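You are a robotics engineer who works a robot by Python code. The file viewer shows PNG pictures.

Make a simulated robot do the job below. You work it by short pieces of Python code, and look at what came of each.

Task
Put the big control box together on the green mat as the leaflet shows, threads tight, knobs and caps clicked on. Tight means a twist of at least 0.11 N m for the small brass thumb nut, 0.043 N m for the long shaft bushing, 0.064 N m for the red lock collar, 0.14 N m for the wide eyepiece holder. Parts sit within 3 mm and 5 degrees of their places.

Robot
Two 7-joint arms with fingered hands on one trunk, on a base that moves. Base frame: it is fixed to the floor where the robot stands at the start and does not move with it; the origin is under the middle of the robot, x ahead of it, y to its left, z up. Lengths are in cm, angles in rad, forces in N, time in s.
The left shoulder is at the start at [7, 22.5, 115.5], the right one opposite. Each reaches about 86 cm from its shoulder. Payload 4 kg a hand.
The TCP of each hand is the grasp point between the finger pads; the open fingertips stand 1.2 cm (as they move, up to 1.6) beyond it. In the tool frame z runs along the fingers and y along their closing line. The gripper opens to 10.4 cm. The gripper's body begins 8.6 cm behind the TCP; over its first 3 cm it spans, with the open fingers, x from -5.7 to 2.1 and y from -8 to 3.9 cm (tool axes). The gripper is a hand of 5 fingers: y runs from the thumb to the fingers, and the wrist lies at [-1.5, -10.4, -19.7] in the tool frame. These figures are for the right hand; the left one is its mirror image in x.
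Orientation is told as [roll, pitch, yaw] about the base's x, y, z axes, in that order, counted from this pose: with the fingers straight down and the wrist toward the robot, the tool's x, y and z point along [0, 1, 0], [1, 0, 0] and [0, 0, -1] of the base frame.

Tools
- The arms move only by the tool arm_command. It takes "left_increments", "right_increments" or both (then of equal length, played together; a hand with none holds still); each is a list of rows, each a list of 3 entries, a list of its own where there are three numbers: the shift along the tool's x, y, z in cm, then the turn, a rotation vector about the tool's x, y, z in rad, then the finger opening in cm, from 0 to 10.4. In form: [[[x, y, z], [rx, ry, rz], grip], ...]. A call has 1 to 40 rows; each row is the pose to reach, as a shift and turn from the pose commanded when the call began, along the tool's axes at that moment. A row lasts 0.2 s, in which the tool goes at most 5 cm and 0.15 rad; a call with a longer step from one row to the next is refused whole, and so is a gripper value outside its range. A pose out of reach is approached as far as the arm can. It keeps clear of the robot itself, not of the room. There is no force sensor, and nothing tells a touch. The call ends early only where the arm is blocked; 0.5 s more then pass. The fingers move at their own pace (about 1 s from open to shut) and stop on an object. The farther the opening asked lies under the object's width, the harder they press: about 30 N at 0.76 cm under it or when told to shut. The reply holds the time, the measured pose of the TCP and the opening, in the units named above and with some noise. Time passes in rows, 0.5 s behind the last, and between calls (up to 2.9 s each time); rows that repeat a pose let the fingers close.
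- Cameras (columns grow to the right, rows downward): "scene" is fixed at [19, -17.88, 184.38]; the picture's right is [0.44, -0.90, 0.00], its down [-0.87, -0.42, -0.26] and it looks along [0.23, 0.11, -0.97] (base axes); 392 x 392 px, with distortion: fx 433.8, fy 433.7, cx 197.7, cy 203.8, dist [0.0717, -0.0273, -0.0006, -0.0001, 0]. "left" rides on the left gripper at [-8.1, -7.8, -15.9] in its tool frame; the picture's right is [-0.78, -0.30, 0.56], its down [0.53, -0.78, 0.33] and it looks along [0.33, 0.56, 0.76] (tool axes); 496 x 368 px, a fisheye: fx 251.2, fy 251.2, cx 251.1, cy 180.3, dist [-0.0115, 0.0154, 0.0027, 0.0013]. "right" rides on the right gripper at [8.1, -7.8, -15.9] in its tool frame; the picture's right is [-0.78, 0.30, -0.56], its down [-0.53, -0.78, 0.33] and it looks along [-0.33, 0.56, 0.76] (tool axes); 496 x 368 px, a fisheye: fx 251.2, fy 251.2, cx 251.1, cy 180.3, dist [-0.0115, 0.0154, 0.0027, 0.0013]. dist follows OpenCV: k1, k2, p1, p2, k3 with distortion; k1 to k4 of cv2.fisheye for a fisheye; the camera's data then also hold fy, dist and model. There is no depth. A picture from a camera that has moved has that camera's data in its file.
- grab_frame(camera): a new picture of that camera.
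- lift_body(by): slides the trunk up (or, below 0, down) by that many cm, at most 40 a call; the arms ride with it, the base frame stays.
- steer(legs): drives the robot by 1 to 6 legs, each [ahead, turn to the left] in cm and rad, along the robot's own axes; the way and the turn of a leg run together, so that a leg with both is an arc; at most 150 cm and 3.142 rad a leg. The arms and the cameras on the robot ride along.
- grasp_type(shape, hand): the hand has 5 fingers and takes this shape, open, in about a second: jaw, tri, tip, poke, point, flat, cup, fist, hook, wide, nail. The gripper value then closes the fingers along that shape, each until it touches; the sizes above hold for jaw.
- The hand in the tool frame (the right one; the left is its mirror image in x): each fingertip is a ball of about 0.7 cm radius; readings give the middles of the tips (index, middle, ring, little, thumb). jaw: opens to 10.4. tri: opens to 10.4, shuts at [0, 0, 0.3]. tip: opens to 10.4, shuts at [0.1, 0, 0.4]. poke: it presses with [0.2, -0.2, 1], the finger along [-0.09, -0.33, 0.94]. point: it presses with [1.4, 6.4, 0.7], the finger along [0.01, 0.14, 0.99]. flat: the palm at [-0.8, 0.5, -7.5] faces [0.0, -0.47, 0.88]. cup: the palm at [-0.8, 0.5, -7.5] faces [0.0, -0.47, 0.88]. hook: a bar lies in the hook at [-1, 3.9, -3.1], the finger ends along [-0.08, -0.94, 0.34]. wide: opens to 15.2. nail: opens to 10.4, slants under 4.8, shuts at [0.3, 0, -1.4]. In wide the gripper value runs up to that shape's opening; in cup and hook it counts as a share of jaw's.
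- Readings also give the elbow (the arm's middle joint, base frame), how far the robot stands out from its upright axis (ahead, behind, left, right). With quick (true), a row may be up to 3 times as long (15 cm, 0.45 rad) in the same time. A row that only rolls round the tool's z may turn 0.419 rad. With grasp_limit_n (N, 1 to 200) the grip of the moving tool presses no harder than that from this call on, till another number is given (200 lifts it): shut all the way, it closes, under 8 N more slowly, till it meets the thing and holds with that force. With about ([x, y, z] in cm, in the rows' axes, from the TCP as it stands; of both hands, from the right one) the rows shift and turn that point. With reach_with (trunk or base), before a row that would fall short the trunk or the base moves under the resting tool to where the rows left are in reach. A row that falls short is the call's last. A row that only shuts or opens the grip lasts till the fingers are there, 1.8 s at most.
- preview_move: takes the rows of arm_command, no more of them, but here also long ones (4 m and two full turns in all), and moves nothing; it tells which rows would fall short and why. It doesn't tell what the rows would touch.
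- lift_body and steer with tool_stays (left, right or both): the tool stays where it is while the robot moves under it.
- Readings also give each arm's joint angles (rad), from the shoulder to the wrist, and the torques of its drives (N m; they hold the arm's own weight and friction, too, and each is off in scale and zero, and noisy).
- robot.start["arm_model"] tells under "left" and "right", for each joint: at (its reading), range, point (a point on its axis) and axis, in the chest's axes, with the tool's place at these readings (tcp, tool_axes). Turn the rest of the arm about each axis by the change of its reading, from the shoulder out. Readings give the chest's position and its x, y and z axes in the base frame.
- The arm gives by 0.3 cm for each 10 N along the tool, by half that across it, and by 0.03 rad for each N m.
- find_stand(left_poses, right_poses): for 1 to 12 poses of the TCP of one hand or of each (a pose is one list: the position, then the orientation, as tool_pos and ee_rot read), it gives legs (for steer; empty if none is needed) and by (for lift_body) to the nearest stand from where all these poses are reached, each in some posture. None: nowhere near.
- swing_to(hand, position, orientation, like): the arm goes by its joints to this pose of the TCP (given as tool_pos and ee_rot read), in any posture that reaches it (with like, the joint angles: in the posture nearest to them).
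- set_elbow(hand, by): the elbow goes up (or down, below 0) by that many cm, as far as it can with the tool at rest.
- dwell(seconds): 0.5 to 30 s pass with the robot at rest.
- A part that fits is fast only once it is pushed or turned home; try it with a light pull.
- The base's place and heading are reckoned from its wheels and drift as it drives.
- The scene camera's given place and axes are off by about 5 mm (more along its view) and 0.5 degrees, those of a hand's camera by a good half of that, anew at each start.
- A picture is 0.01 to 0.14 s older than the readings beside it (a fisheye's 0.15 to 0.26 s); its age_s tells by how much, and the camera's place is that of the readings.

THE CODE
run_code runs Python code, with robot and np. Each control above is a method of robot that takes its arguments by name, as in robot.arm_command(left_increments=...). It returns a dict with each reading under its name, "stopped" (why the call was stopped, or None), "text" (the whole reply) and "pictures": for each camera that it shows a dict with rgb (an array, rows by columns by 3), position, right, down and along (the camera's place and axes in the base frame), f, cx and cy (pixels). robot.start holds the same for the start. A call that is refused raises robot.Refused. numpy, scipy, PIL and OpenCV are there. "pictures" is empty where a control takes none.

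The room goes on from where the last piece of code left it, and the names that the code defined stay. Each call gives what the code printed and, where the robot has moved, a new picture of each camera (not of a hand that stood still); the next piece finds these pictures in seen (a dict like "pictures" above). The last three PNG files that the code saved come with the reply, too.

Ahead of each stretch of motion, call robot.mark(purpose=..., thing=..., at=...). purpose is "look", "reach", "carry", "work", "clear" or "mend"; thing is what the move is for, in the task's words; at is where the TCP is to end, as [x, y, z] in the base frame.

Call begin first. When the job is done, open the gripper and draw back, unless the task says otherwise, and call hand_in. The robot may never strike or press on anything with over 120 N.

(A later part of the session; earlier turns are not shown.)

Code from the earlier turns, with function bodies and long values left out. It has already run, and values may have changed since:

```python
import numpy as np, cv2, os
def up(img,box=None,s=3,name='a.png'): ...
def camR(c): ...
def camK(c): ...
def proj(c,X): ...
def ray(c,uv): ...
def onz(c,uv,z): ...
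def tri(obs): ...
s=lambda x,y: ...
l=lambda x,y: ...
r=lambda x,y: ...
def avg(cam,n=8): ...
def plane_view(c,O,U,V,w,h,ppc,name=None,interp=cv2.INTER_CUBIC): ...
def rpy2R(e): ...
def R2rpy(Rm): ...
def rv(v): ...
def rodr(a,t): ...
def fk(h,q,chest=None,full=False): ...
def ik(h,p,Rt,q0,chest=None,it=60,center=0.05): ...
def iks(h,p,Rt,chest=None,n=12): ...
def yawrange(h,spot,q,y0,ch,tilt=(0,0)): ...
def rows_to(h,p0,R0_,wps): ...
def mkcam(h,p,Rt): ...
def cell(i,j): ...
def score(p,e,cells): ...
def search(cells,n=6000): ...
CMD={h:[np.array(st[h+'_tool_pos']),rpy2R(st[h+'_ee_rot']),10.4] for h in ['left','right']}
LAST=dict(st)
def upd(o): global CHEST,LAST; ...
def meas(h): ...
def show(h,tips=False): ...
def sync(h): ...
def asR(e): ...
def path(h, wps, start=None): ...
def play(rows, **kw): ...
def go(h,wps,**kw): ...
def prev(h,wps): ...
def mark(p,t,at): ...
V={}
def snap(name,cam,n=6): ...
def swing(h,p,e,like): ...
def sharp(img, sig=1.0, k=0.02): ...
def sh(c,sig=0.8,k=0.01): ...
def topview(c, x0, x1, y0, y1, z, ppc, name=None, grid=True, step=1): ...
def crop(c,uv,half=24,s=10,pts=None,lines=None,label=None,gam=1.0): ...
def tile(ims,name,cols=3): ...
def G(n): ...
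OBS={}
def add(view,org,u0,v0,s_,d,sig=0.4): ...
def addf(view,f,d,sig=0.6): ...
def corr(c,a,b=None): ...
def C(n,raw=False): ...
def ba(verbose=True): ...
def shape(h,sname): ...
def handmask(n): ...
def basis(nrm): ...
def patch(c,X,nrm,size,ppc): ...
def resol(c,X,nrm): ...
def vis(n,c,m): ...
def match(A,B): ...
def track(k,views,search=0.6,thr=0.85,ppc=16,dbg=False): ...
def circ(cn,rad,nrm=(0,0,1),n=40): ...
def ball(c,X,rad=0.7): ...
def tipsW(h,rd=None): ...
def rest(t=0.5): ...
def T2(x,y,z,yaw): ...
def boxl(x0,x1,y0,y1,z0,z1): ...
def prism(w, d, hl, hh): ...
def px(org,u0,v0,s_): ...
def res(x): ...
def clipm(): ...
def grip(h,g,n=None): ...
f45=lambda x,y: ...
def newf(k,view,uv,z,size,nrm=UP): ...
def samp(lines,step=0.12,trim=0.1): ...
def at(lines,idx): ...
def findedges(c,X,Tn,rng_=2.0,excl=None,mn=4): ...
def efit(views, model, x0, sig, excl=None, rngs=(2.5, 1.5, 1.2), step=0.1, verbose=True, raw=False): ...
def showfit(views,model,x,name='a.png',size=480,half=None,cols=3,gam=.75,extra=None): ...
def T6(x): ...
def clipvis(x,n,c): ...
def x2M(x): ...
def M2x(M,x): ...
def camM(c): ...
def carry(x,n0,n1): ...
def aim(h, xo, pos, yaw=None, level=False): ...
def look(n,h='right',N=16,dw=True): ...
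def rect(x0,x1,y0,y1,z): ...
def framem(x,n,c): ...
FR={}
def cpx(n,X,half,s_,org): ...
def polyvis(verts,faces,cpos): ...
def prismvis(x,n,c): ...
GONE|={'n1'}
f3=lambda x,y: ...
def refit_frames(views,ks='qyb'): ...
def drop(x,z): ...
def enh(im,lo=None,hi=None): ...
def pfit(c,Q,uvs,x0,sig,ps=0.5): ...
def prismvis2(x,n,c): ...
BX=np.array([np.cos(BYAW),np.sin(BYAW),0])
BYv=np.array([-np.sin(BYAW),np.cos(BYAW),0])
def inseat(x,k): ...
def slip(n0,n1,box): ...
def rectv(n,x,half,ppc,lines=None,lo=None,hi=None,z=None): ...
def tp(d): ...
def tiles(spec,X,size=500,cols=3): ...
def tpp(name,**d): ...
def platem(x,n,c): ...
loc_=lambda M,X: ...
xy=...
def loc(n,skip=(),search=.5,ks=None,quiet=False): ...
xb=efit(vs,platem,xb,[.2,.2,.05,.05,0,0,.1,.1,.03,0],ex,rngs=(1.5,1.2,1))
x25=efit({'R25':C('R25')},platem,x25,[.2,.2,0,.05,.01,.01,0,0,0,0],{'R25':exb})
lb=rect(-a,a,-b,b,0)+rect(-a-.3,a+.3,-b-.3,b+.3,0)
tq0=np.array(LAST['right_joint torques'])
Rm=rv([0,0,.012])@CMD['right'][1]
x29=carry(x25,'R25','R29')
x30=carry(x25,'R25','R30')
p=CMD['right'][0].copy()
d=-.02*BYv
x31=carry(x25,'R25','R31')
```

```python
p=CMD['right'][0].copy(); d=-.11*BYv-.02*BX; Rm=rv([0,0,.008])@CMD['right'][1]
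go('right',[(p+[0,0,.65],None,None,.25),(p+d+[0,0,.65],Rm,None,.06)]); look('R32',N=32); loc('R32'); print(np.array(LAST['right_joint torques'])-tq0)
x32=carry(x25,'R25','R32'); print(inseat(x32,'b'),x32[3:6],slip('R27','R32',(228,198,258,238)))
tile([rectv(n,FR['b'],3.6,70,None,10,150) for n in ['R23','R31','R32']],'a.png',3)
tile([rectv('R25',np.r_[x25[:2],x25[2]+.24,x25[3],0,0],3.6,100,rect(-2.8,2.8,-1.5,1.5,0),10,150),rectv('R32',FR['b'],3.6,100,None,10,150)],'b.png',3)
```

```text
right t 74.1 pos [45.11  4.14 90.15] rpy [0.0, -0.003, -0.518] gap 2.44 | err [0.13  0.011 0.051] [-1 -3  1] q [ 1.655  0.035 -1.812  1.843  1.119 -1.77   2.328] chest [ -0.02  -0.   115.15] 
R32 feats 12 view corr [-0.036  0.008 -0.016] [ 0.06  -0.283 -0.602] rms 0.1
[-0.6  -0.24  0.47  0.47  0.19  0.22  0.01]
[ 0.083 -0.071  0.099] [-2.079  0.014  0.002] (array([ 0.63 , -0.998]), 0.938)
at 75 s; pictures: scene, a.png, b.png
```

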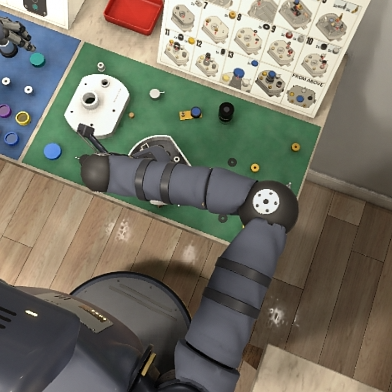

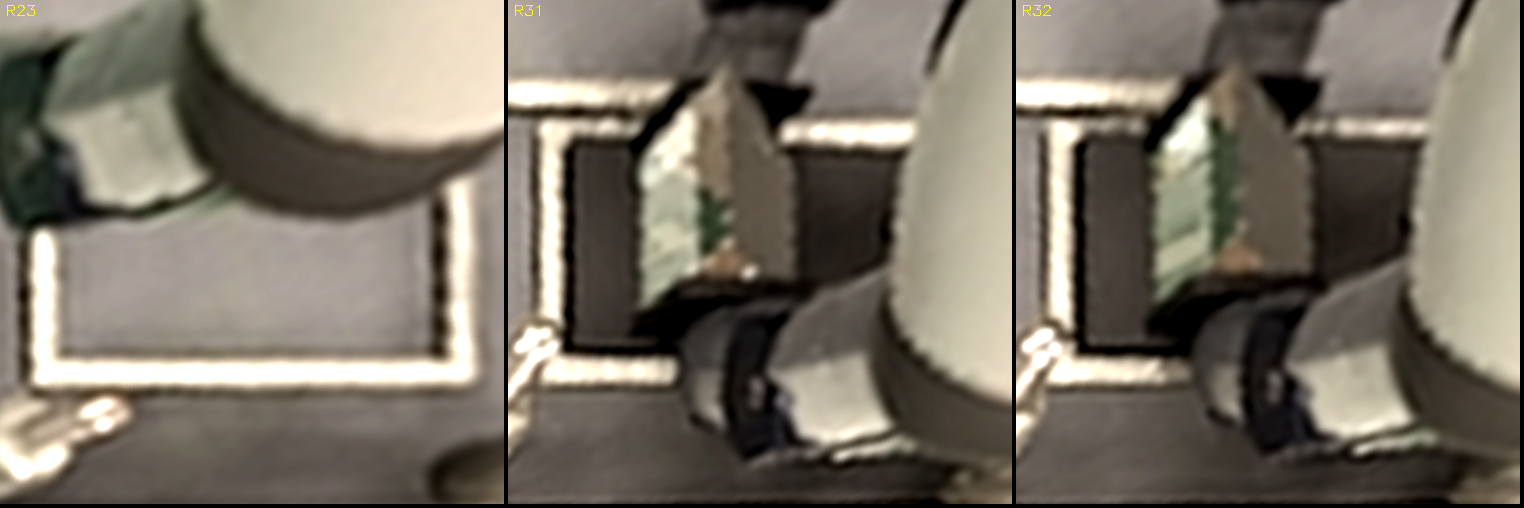

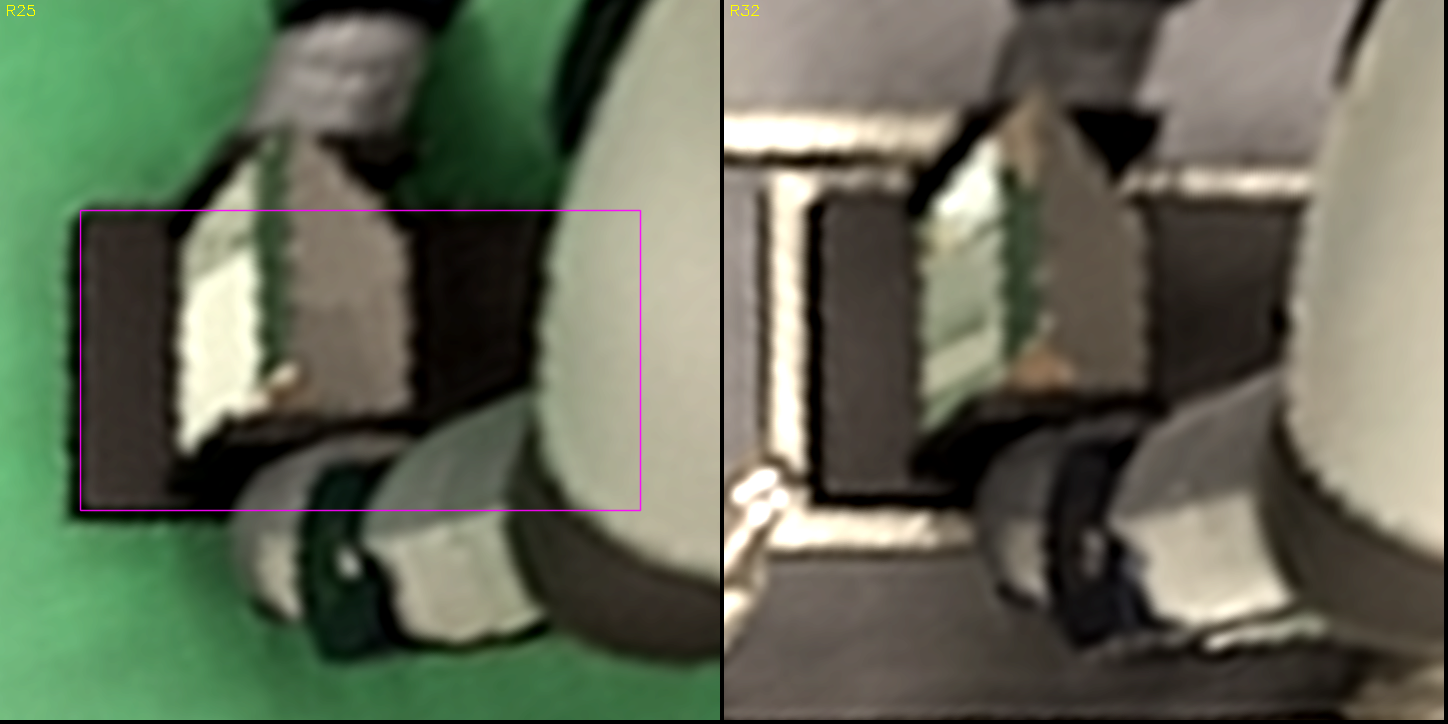

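```python
p=CMD['right'][0].copy()
go('right',[(p-[0,0,.55],None,None,.15)]); look('R33',N=32); loc('R33'); print(np.array(LAST['right_joint torques'])-tq0)
x33=carry(x25,'R25','R33'); print(inseat(x33,'b'),x33[3:6],slip('R27','R33',(228,198,258,238)))
mark('clear','black board',p+[0,0,4])
go('right',[(p-[0,0,.3],None,3.5),(p-[0,0,.3],None,3.5),(p+[0,0,1],None,3.5,.6),(p+[0,0,4.5],None,3.5,1.5)]); look('R34',N=32); loc('R34')
tile([rectv(n,FR['b'],3.6,70,None,10,150) for n in ['R32','R33','R34']],'a.png',3)
```

```text
right t 75.7 pos [45.02  4.28 89.71] rpy [0.003, -0.003, -0.517] gap 2.48 | err [0.04  0.151 0.161] [ 1 -4  2] q [ 1.648  0.035 -1.817  1.845  1.108 -1.766  2.334] chest [ -0.05  -0.01 115.2 ] 
R33 feats 12 view corr [-0.106 -0.068 -0.01 ] [ 1.27  -1.604  0.657] rms 0.15
[-2.96 -0.06 -2.05  0.48  0.84  0.58 -0.11]
[ 0.14  -0.094 -0.178] [-2.079  0.017  0.006] (array([ 1.057, -1.563]), 0.884)
right t 78.2 pos [44.8   4.29 94.56] rpy [0.0, -0.002, -0.519] gap 3.39 | err [-0.18   0.161 -0.039] [-1 -2  0] q [ 1.742  0.044 -1.759  1.859  1.21  -1.792  2.306] chest [  0.05   0.04 115.64] 
R34 feats 18 view corr [-0.015 -0.079  0.017] [ 1.407 -0.74   1.475] rms 0.07
at 79 s; pictures: scene, right, a.png
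```

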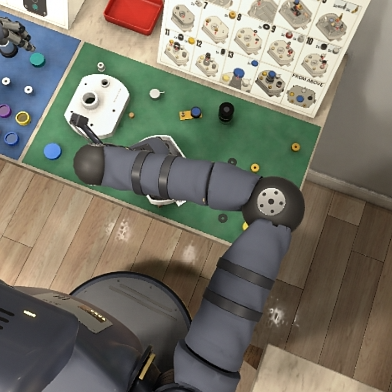

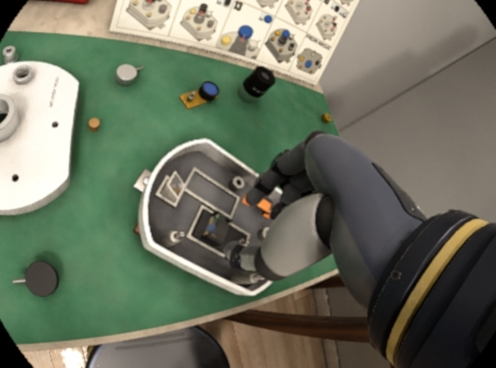

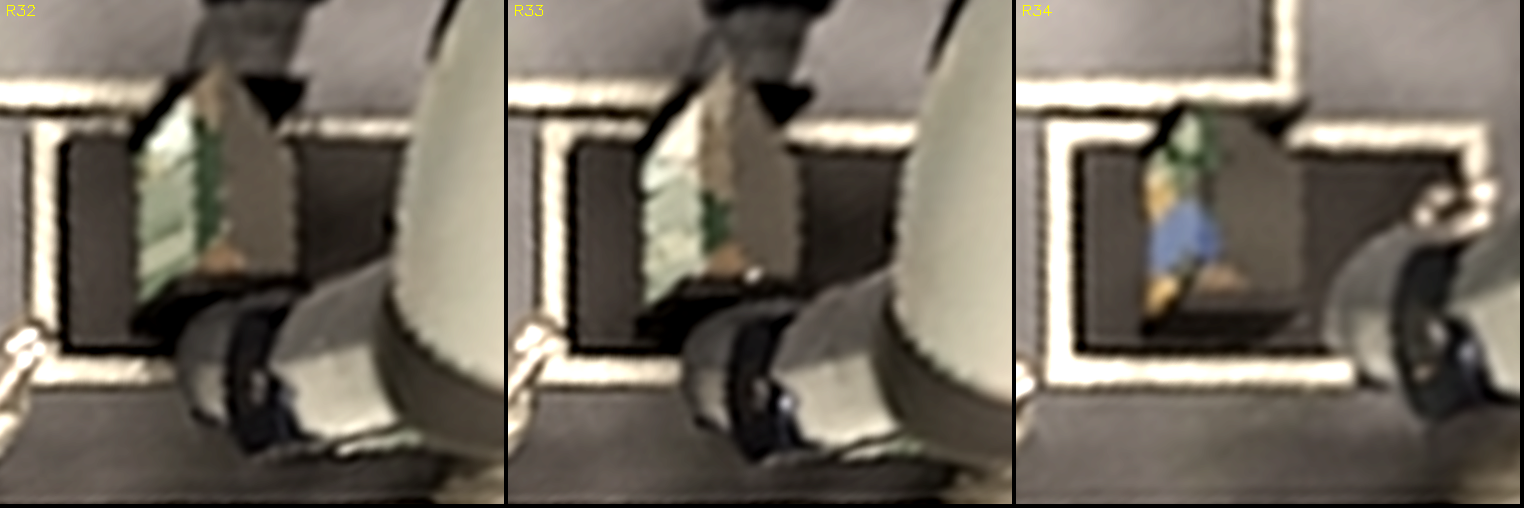

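```python
ZF=88.2
xbs=np.r_[FR['b'][:2],ZF,-2.101,0,0,xb[6:]]
Tb=T6(xbs)
blk=[Tb(e) for e in boxl(-2,-.1,-1.35,-1.1,.24,1.5)+boxl(-2,-.1,1.1,1.35,.24,1.5)]+[circ(Tb([2.0,.147,1.93]),.15),circ(Tb([2.0,.147,1.1]),.35)]
def blkm(T): return [T(e) for e in boxl(-2,-.1,-1.35,-1.1,.24,1.5)+boxl(-2,-.1,1.1,1.35,.24,1.5)]+[circ(T([2.0,.147,1.93]),.15),circ(T([2.0,.147,1.1]),.35)]
tile([enh(crop(C('R34'),proj(C('R34'),Tb([0,0,.8])),30,12,lines=l_),10,170) for l_ in (None,blk)]+[enh(crop(C('R25'),(240,222),36,10,lines=blkm(T6(x25))),10,170),enh(crop(C('R5'),proj(C('R5'),T6(xb)([0,0,.8])),30,12,lines=blkm(T6(xb))),10,170)],'a.png',2)
```

```text
at 79 s; pictures: a.png
```

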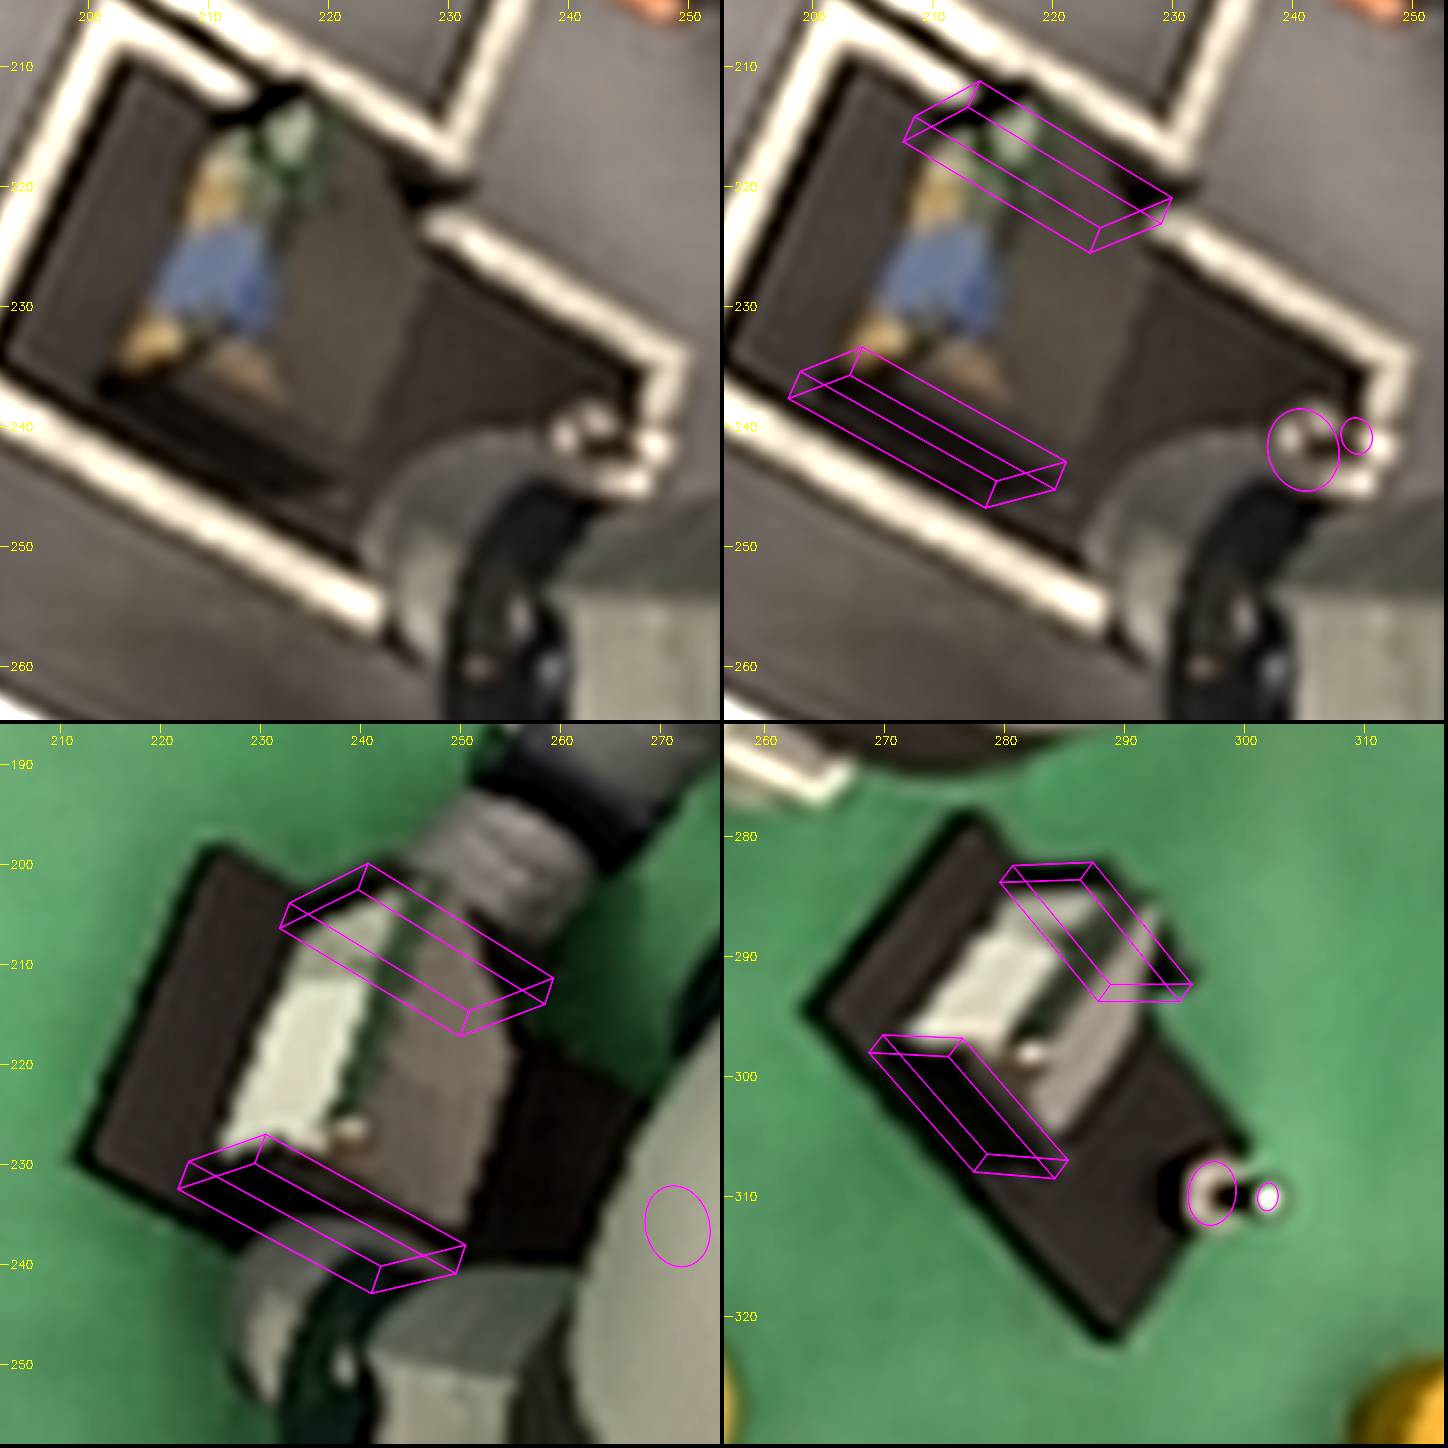

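```python
vs={n:C(n) for n in ['R2c','R3','R5','R12','R14','R24']}
def hull(c,Q): q=proj(c,Q).astype(np.float32); return q[cv2.convexHull(q,returnPoints=False).ravel()]
def lensex(c,x,r=1.35): T=T6(x); return hull(c,np.vstack([circ(T([-1.294,0,1.5]),r),circ(T([-1.294,0,.2]),r)]))
xy=efit(vs,platem,xy,[.2,.2,.05,.05,0,0,.1,.1,.03,0],{n:[lensex(c,xy)] for n,c in vs.items()},rngs=(1.5,1.2,1))
pg=T6(xy)([-1.294,0,0]); pg[2]=87.76; yw=xy[3]-np.pi/2
mark('reach','yellow board',pg)
wp=[((47,4.2,95.5),(0,0,-.4),3.5),((pg[0],pg[1],93),(0,0,yw),3.5),((pg[0],pg[1],90),None,3.5,2),(pg,None,3.5,1)]
if prev('right',wp+[((pg[0],pg[1],95),None,3.5),((50.1,4.9,95),(0,0,2.61),3.5),((50.1,4.9,89.7),None,3.5)]): go('right',wp)
look('R35'); loc('R35')
c=C('R35'); vs={'R35':c}
efit.pts={}; showfit(vs,platem,xy,size=900,half=50,extra=[(ball(c,t),1) for t in tipsW('right')[[0,4]]],gam=.7)
```

```text
fit [63.522  3.765 86.216  2.172  0.     0.     2.692  1.091  0.22   0.   ] 
  sd [0.004 0.004 0.026 0.002 0.    0.    0.004 0.003 0.026 0.   ] rms 0.44 n 558
preview right every row is in reach
right t 81.8 pos [64.29  2.8  87.74] rpy [0.001, 0.002, 0.6] gap 3.39 | err [ 0.036  0.102 -0.02 ] [ 0  2 -1] q [ 1.555  0.265 -1.812  1.304  1.246 -0.768  0.632] chest [  0.06  -0.05 115.68] 
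R35 feats 9 view corr [ 0.07  -0.001 -0.018] [0.215 0.703 1.916] rms 0.18
at 82 s; pictures: scene, right, a.png
```

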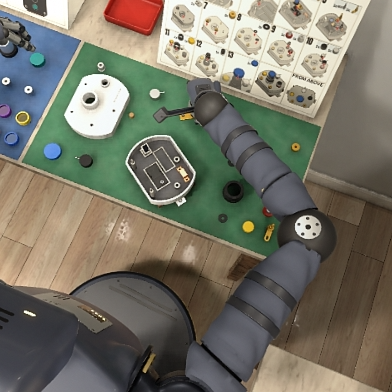

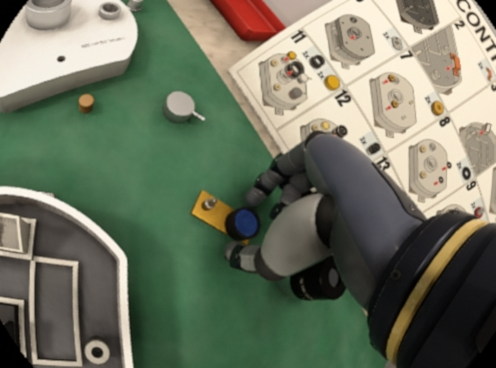

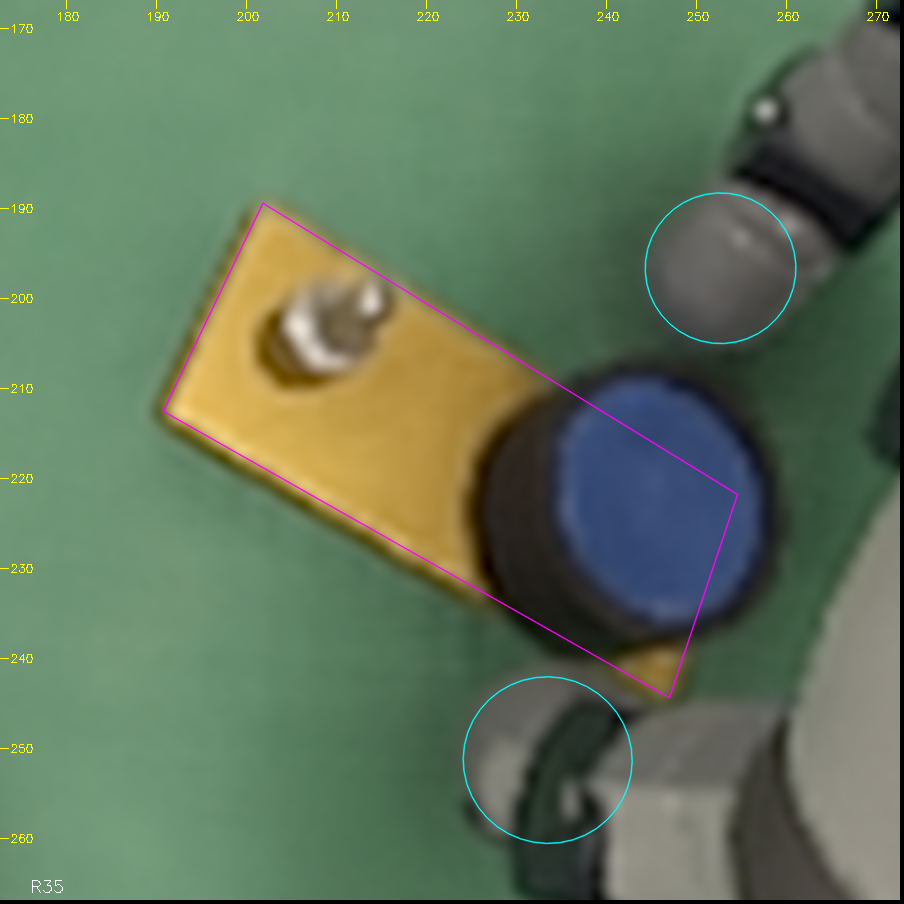

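```python
grip('right',0,10); look('R36'); loc('R36')
def ymodel(x,n,c):
    T=T6(x); a,b,t=x[6:9]
    return [T([(-0.3,-b,t),(a,-b,t)]),T([(a,-b,t),(a,b,t)]),T([(a,b,t),(-0.3,b,t)]),circ(T([-1.294,0,x[9]]),x[10],x2M(x)[:3,2])]
xy2=np.r_[xy[:9],1.5,1.0]
xy2=efit({n:C(n) for n in ['R2c','R3','R12','R24','R35']},ymodel,xy2,[.1,.1,0,.03,0,0,.05,.05,0,.1,.1],rngs=(1.5,1.2,1))
vs={'R36':C('R36')}; x36=efit(vs,ymodel,xy2,[.2,.2,0,.1,.01,.01,0,0,0,0,0],rngs=(3,2,1.2,1))
showfit(vs,ymodel,x36,'a.png',size=700,half=45)
p,Rm=aim('right',x36,[FR['y'][0],FR['y'][1],89.9],-2.101)
mark('carry','yellow board',p-[0,0,1.7]); p0=CMD['right'][0].copy()
wp=[(p0+[0,0,2],None,None,1),(p0+[-1.5,0,7.5],rv([0,0,.25])@CMD['right'][1],None,2),([p[0]+1,p[1],96],Rm,None,3),([p[0],p[1],94],Rm,None,1.5),(p,Rm,None,1)]
if prev('right',wp): go('right',wp)
look('R37'); loc('R37')
x37=carry(x36,'R36','R37'); print(x37)
vs={'R37':C('R37')}; x37=efit(vs,ymodel,x37,[.2,.2,0,.05,.05,.05,0,0,0,0,0],rngs=(2,1.2,1)); print(inseat(x37,'y'))
showfit(vs,ymodel,x37,'b.png',size=900,half=55,extra=[(e,2) for e in framem(FR['y'],0,0)])
```

```text
right t 83.6 pos [64.28  2.79 87.76] rpy [-0.002, 0.001, 0.6] gap 1.99 | err [0.026 0.092 0.   ] [-2  0 -1] q [ 1.555  0.265 -1.812  1.306  1.246 -0.768  0.632] chest [  0.05  -0.05 115.68] 
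   tips [[-0.08, 1.59, 0.37], [-0.77, -0.25, -5.09], [-2.4, -0.65, -6.02], [-3.6, -0.85, -6.51], [0.05, -2.02, 0.27]]
R36 feats 8 view corr [ 0.079 -0.    -0.012] [0.371 1.037 1.705] rms 0.16
fit [63.516  3.749 86.216  2.164  0.     0.     2.698  1.09   0.22   1.507  1.033] 
  sd [0.003 0.003 0.    0.002 0.    0.    0.006 0.003 0.    0.01  0.003] rms 0.51 n 682
fit [63.547  3.792 86.216  2.184 -0.006 -0.007  2.698  1.09   0.22   1.507  1.033] 
  sd [0.008 0.008 0.    0.005 0.006 0.008 0.    0.    0.    0.    0.   ] rms 0.4 n 142
preview right every row is in reach
right t 89.5 pos [49.98  4.94 91.57] rpy [0.0, -0.005, 2.602] gap 2.04 | err [-0.155  0.002  0.126] [3 4 3] q [ 1.431  0.07  -1.457  1.011  2.047 -1.642 -1.642] chest [  0.01   0.04 115.38] 
R37 feats 7 view corr [-0.005  0.008 -0.028] [-0.445 -1.198  0.256] rms 0.14
[49.697  3.623 89.931 -2.097 -0.01  -0.01   2.698  1.09   0.22   1.507  1.033]
fit [49.695  3.62  89.931 -2.099 -0.019  0.023  2.698  1.09   0.22   1.507  1.033] 
  sd [0.011 0.013 0.    0.008 0.008 0.013 0.    0.    0.    0.    0.   ] rms 0.52 n 135
[0.058 0.338 1.49 ]
at 90 s; pictures: scene, right, a.png, b.png
```

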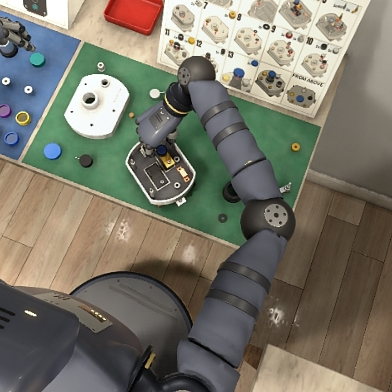

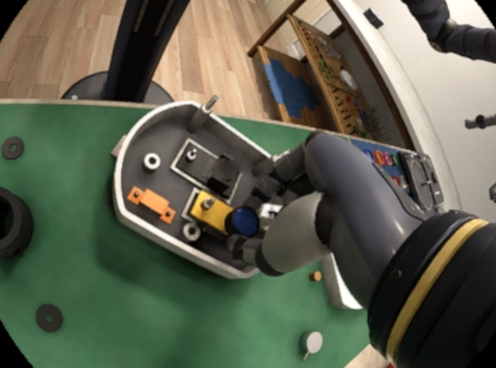

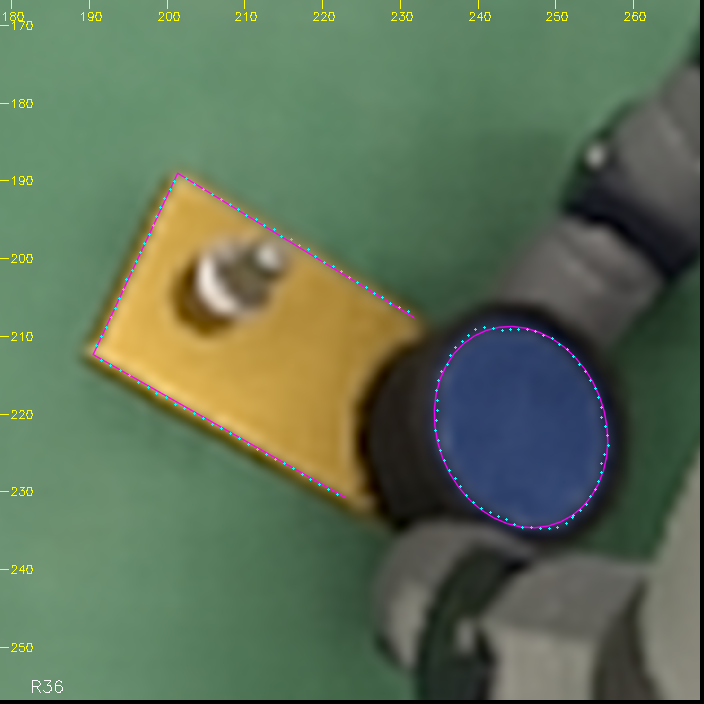

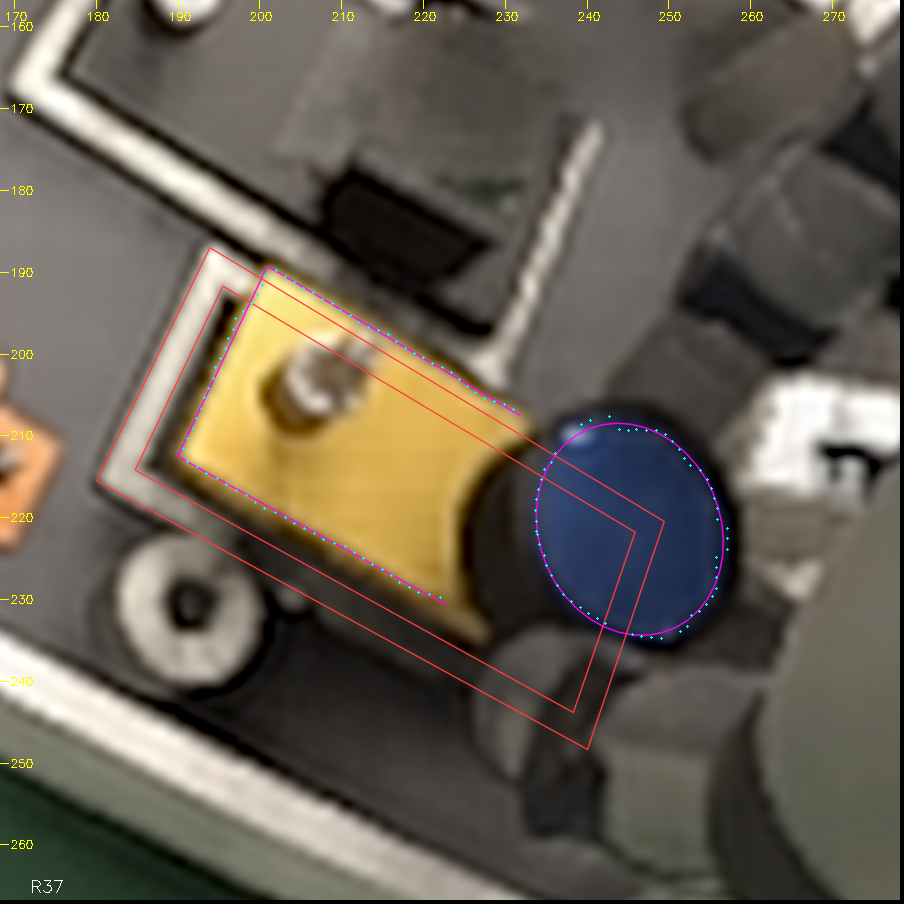

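```python
GONE|={'yc1'}
for n in ['R34','R37']: loc(n)
print([k for k in OBS if 'R37' in OBS[k]])
ba(); 
refit_frames(['R5','R6','R9','R11','R23','R34'],'y'); refit_frames(['R5','R6','R9','R11'],'b')
xbs[:2]=FR['b'][:2]; Tb=T6(xbs)
tile([rectv(n,FR['b'],3.6,100,lb,10,190) for n in ['R34','R37']],'a.png',3)
tile([enh(crop(C('R37'),proj(C('R37'),Tb([0,0,.8])),42,9,lines=l_),10,190) for l_ in (None,blkm(Tb))],'b.png',2)
```

```text
R34 feats 18 view corr [-0.015 -0.079  0.017] [ 1.405 -0.742  1.471] rms 0.07
R37 feats 7 view corr [-0.005  0.008 -0.028] [-0.446 -1.197  0.255] rms 0.14
['sB', 'ypp', 'ypm', 'bpm', 'bpp', 'w1', 'wk']
scene [ 0.362 -0.061 -0.355] [ 0.847 14.418 -8.849] +- [0.239 0.252 0.152] [2.479 2.256 0.972]
right [ 0.093  0.33  -0.308] [ 0.015 -2.652  5.365] +- [0.057 0.041 0.077] [0.734 0.709 0.786]
left [-0.378 -0.064 -0.075] [2.001 0.933 0.869] +- [0.091 0.078 0.092] [1.752 1.914 1.684]
rms {'R32': 0.03, 'R33': 0.07, 'R34': 0.04, 'R35': 0.09, 'R36': 0.06, 'R37': 0.11, 'R4': 0.07, 'R5': 0.16, 'R6': 0.1, 'R7': 0.1, 'R8': 0.12, 'R9': 0.08, 'S0': 0.13, 'S1': 0.23} n 74
fit [49.399  3.839 88.436 -2.099  0.     0.     2.732  1.142  0.306] 
  sd [0.004 0.003 0.007 0.001 0.    0.    0.004 0.003 0.004] rms 0.38 n 897
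fit [44.985  3.393 88.504 -2.101  0.     0.     2.829  1.538  0.312] 
  sd [0.004 0.006 0.012 0.001 0.    0.    0.004 0.003 0.003] rms 0.27 n 711
at 90 s; pictures: a.png, b.png
```

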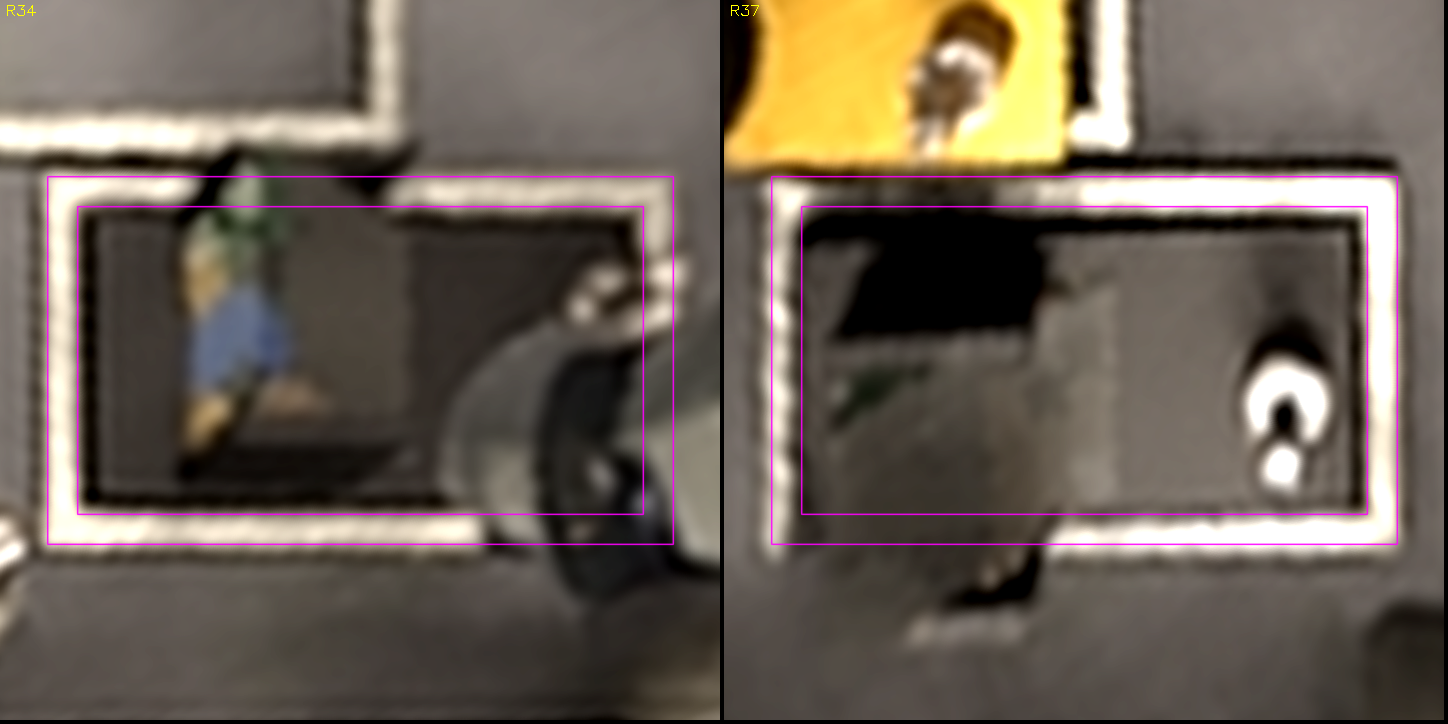

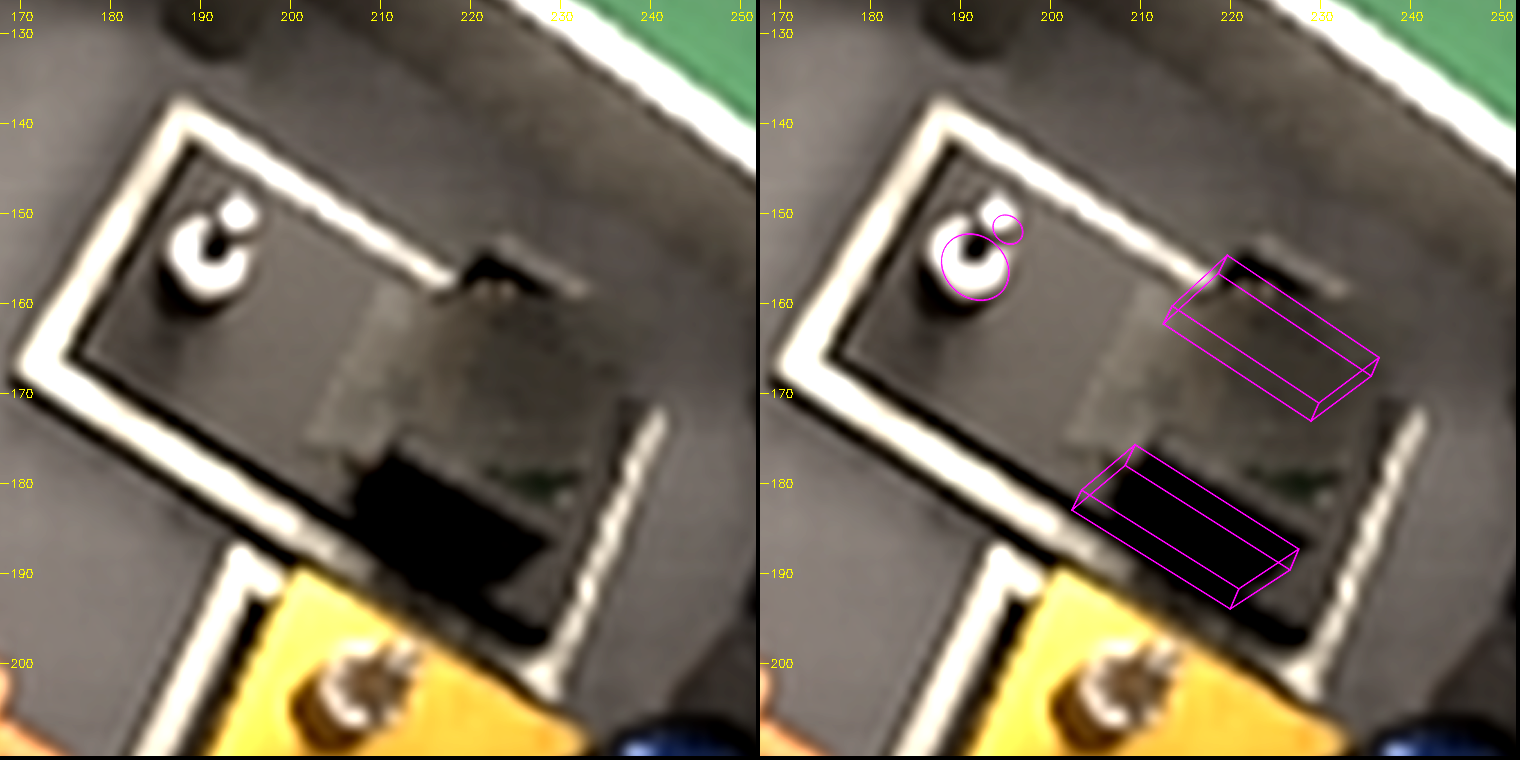

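```python
X,e=tp({'R34':(247.0,241.6),'R37':(194.3,150.0)}); print('post top',loc_(x2M(xbs),X),e,'(on mat 2.02,0.15,1.93)')
def rectraw(n,x,half,ppc,lo,hi,z=None):
    c=C(n,True); M=x2M(x); o=M[:3,3].copy()
    im=plane_view(c,o-half[0]*M[:3,0]+half[1]*M[:3,1],M[:3,0],-M[:3,1],2*half[0],2*half[1],ppc,None,cv2.INTER_CUBIC); return enh(im,lo,hi)
tile([rectraw(n,FR['b'],(3.5,2.4),105,10,150) for n in ['R34','R37']],'a.png')
ims=[]
for n,T in [('R34',Tb),('R37',Tb),('R24',T6(xb)),('R6',T6(xb))]:
    c=C(n); ims.append(enh(crop(c,proj(c,T([-1.3,0,1])),22,16,lines=[T(e) for e in rect(-2.8,2.8,-1.5,1.5,.24)]+[T(e) for e in rect(-1.9,-.1,-1.35,1.35,1.5)],label=n),0,110))
tile(ims,'b.png',2)
```

```text
post top [2.155 0.113 2.013] 0.1 (on mat 2.02,0.15,1.93)
at 90 s; pictures: a.png, b.png
```

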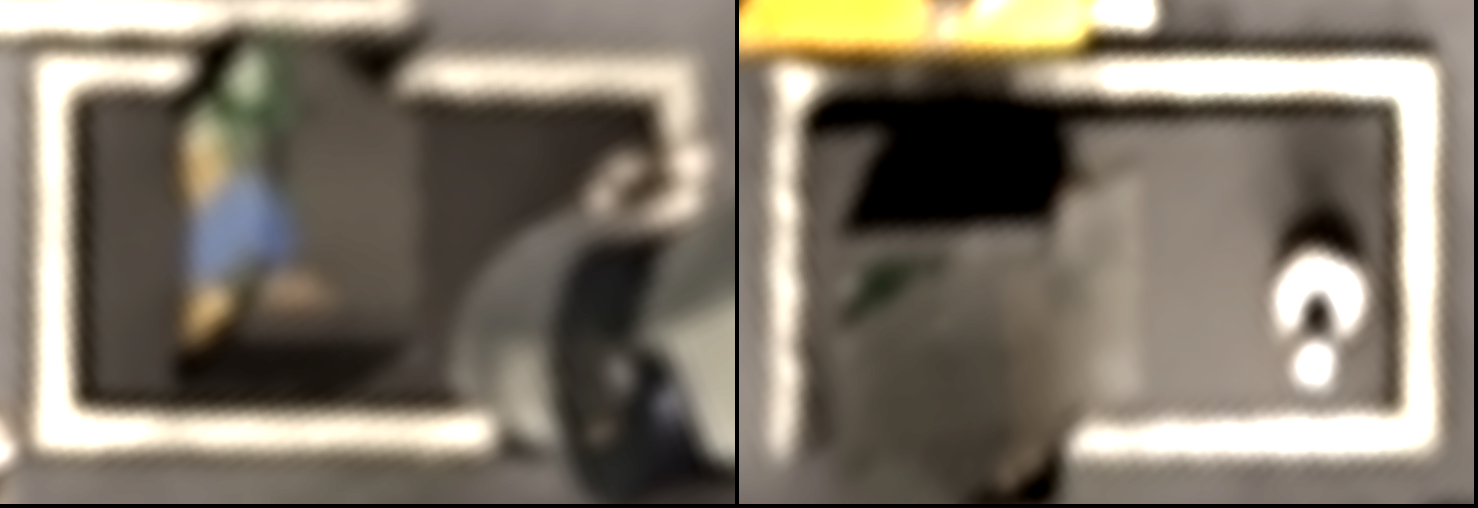

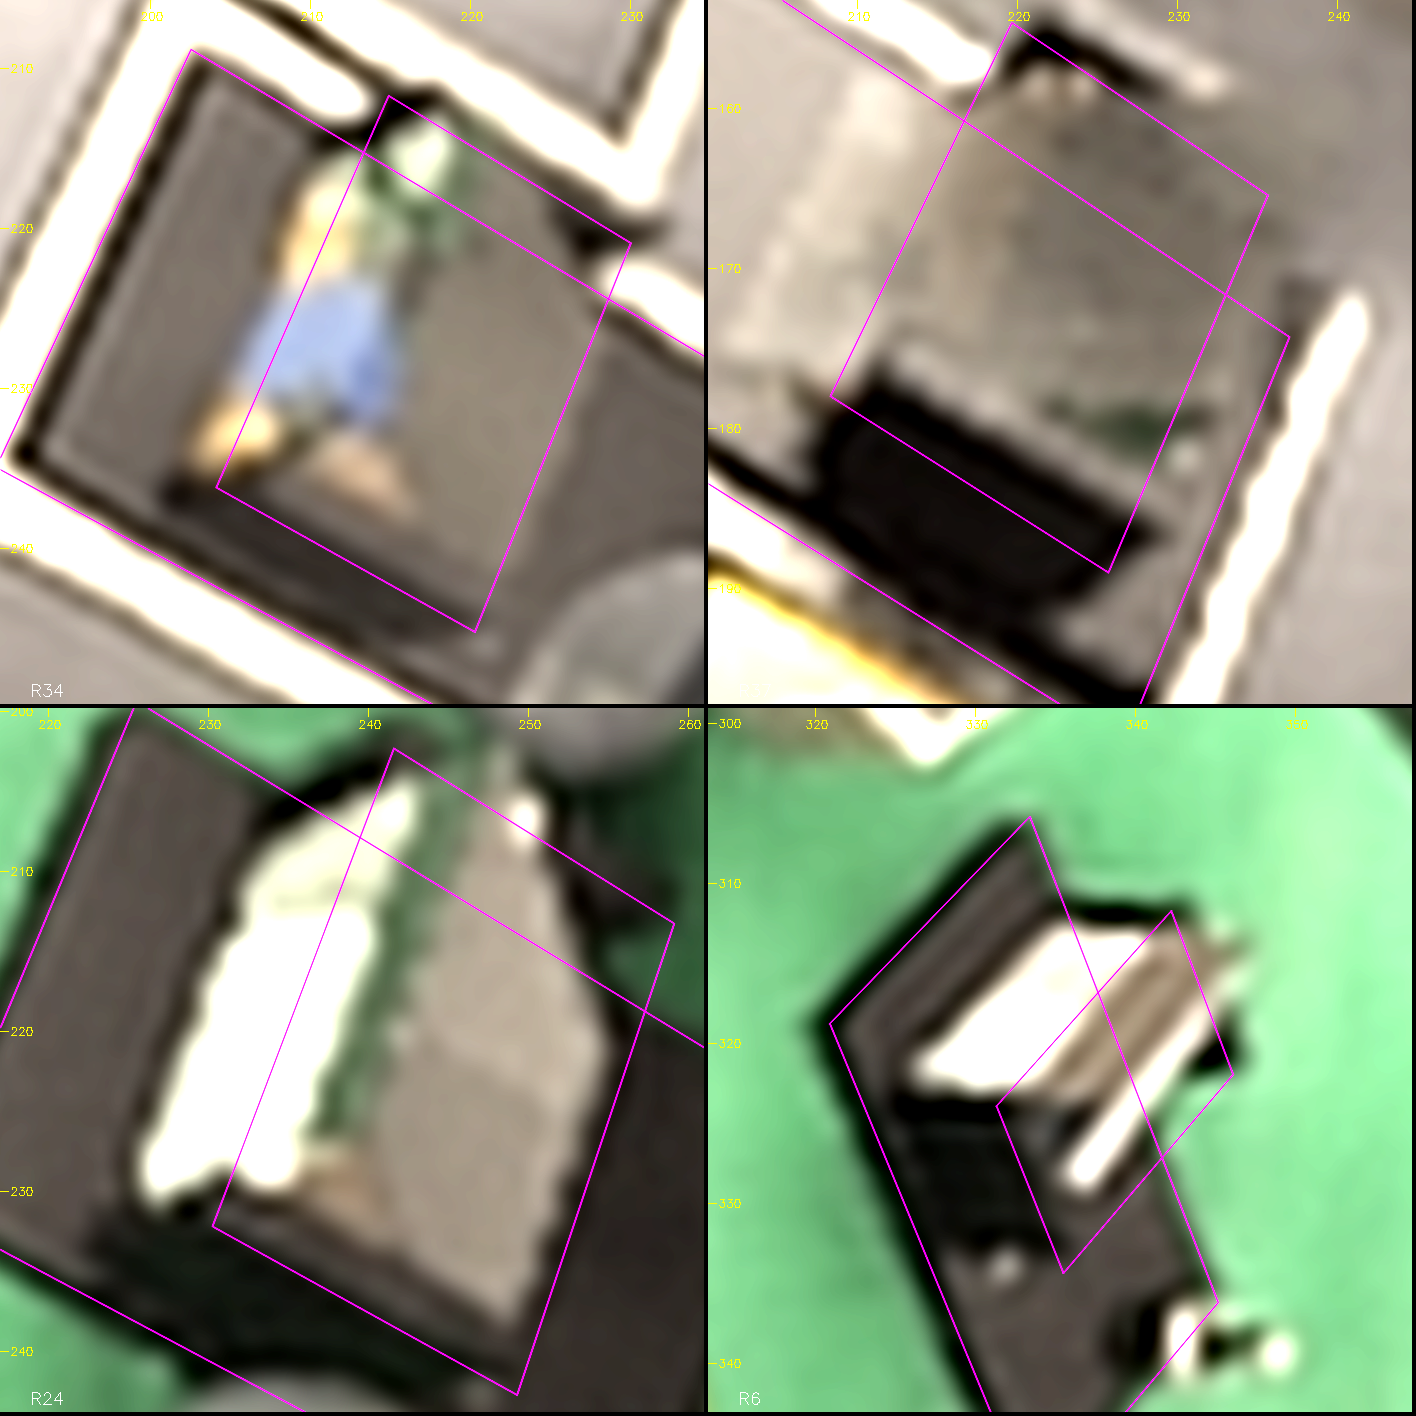

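```python
xy2=efit({n:C(n) for n in ['R2c','R3','R12','R24','R35']},ymodel,xy2,[.1,.1,0.05,.03,0,0,.05,.05,0,.1,.1],rngs=(1.5,1.2,1))
x36[2]=xy2[2]; x36[6:]=xy2[6:]
x36=efit({'R36':C('R36')},ymodel,x36,[.2,.2,0,.1,.01,.01,0,0,0,0,0],rngs=(2,1.2,1))
x37=carry(x36,'R36','R37'); x37=efit({'R37':C('R37')},ymodel,x37,[.2,.2,0,.05,.03,.03,0,0,0,0,0],rngs=(2,1.2,1)); print(inseat(x37,'y'))
p,Rm=aim('right',x37,[FR['y'][0],FR['y'][1],FR['y'][2]+.25],-2.100,level=True)
go('right',[(p+[0,0,.8],Rm,None,.5),(p,Rm,None,.4)]); look('R38',N=32); loc('R38')
x38=carry(x37,'R37','R38'); x38=efit({'R38':C('R38')},ymodel,x38,[.2,.2,0,.05,.03,.03,0,0,0,0,0],rngs=(1.5,1.2,1)); print(inseat(x38,'y'))
a,b=FR['y'][6:8]; ly=rect(-a,a,-b,b,0)+rect(-a-.3,a+.3,-b-.3,b+.3,0)
tile([rectv('R38',FR['y'],3.6,100,l_,10,220) for l_ in (ly,None)],'a.png',3)
showfit({'R38':C('R38')},ymodel,x38,'b.png',size=800,half=50,extra=[(e,2) for e in framem(FR['y'],0,0)])
```

```text
fit [63.479  3.758 86.243  2.167  0.     0.     2.696  1.089  0.22   1.482  1.033] 
  sd [0.004 0.004 0.01  0.002 0.    0.    0.006 0.003 0.    0.013 0.003] rms 0.5 n 682
fit [63.5    3.807 86.243  2.189 -0.007 -0.011  2.696  1.089  0.22   1.482  1.033] 
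  sd [0.007 0.008 0.    0.005 0.006 0.008 0.    0.    0.    0.    0.   ] rms 0.38 n 142
fit [49.677  3.598 89.964 -2.095 -0.015  0.016  2.696  1.089  0.22   1.482  1.033] 
  sd [0.01  0.013 0.    0.007 0.008 0.013 0.    0.    0.    0.    0.   ] rms 0.52 n 133
[0.069 0.361 1.528]
right t 91.1 pos [50.08  5.3  90.13] rpy [0.013, 0.014, 2.591] gap 2.04 | err [ 0.222  0.092 -0.009] [ 3 -1 -3] q [ 1.417  0.059 -1.471  1.009  2.021 -1.623 -1.63 ] chest [  0.02   0.04 115.38] 
R38 feats 6 view corr [ 0.047 -0.013 -0.012] [0.95  1.08  0.022] rms 0.14
fit [49.515  3.832 88.637 -2.105  0.024 -0.007  2.696  1.089  0.22   1.482  1.033] 
  sd [0.01  0.011 0.    0.007 0.008 0.012 0.    0.    0.    0.    0.   ] rms 0.48 n 137
[-0.052  0.103  0.201]
at 92 s; pictures: scene, right, a.png, b.png
```

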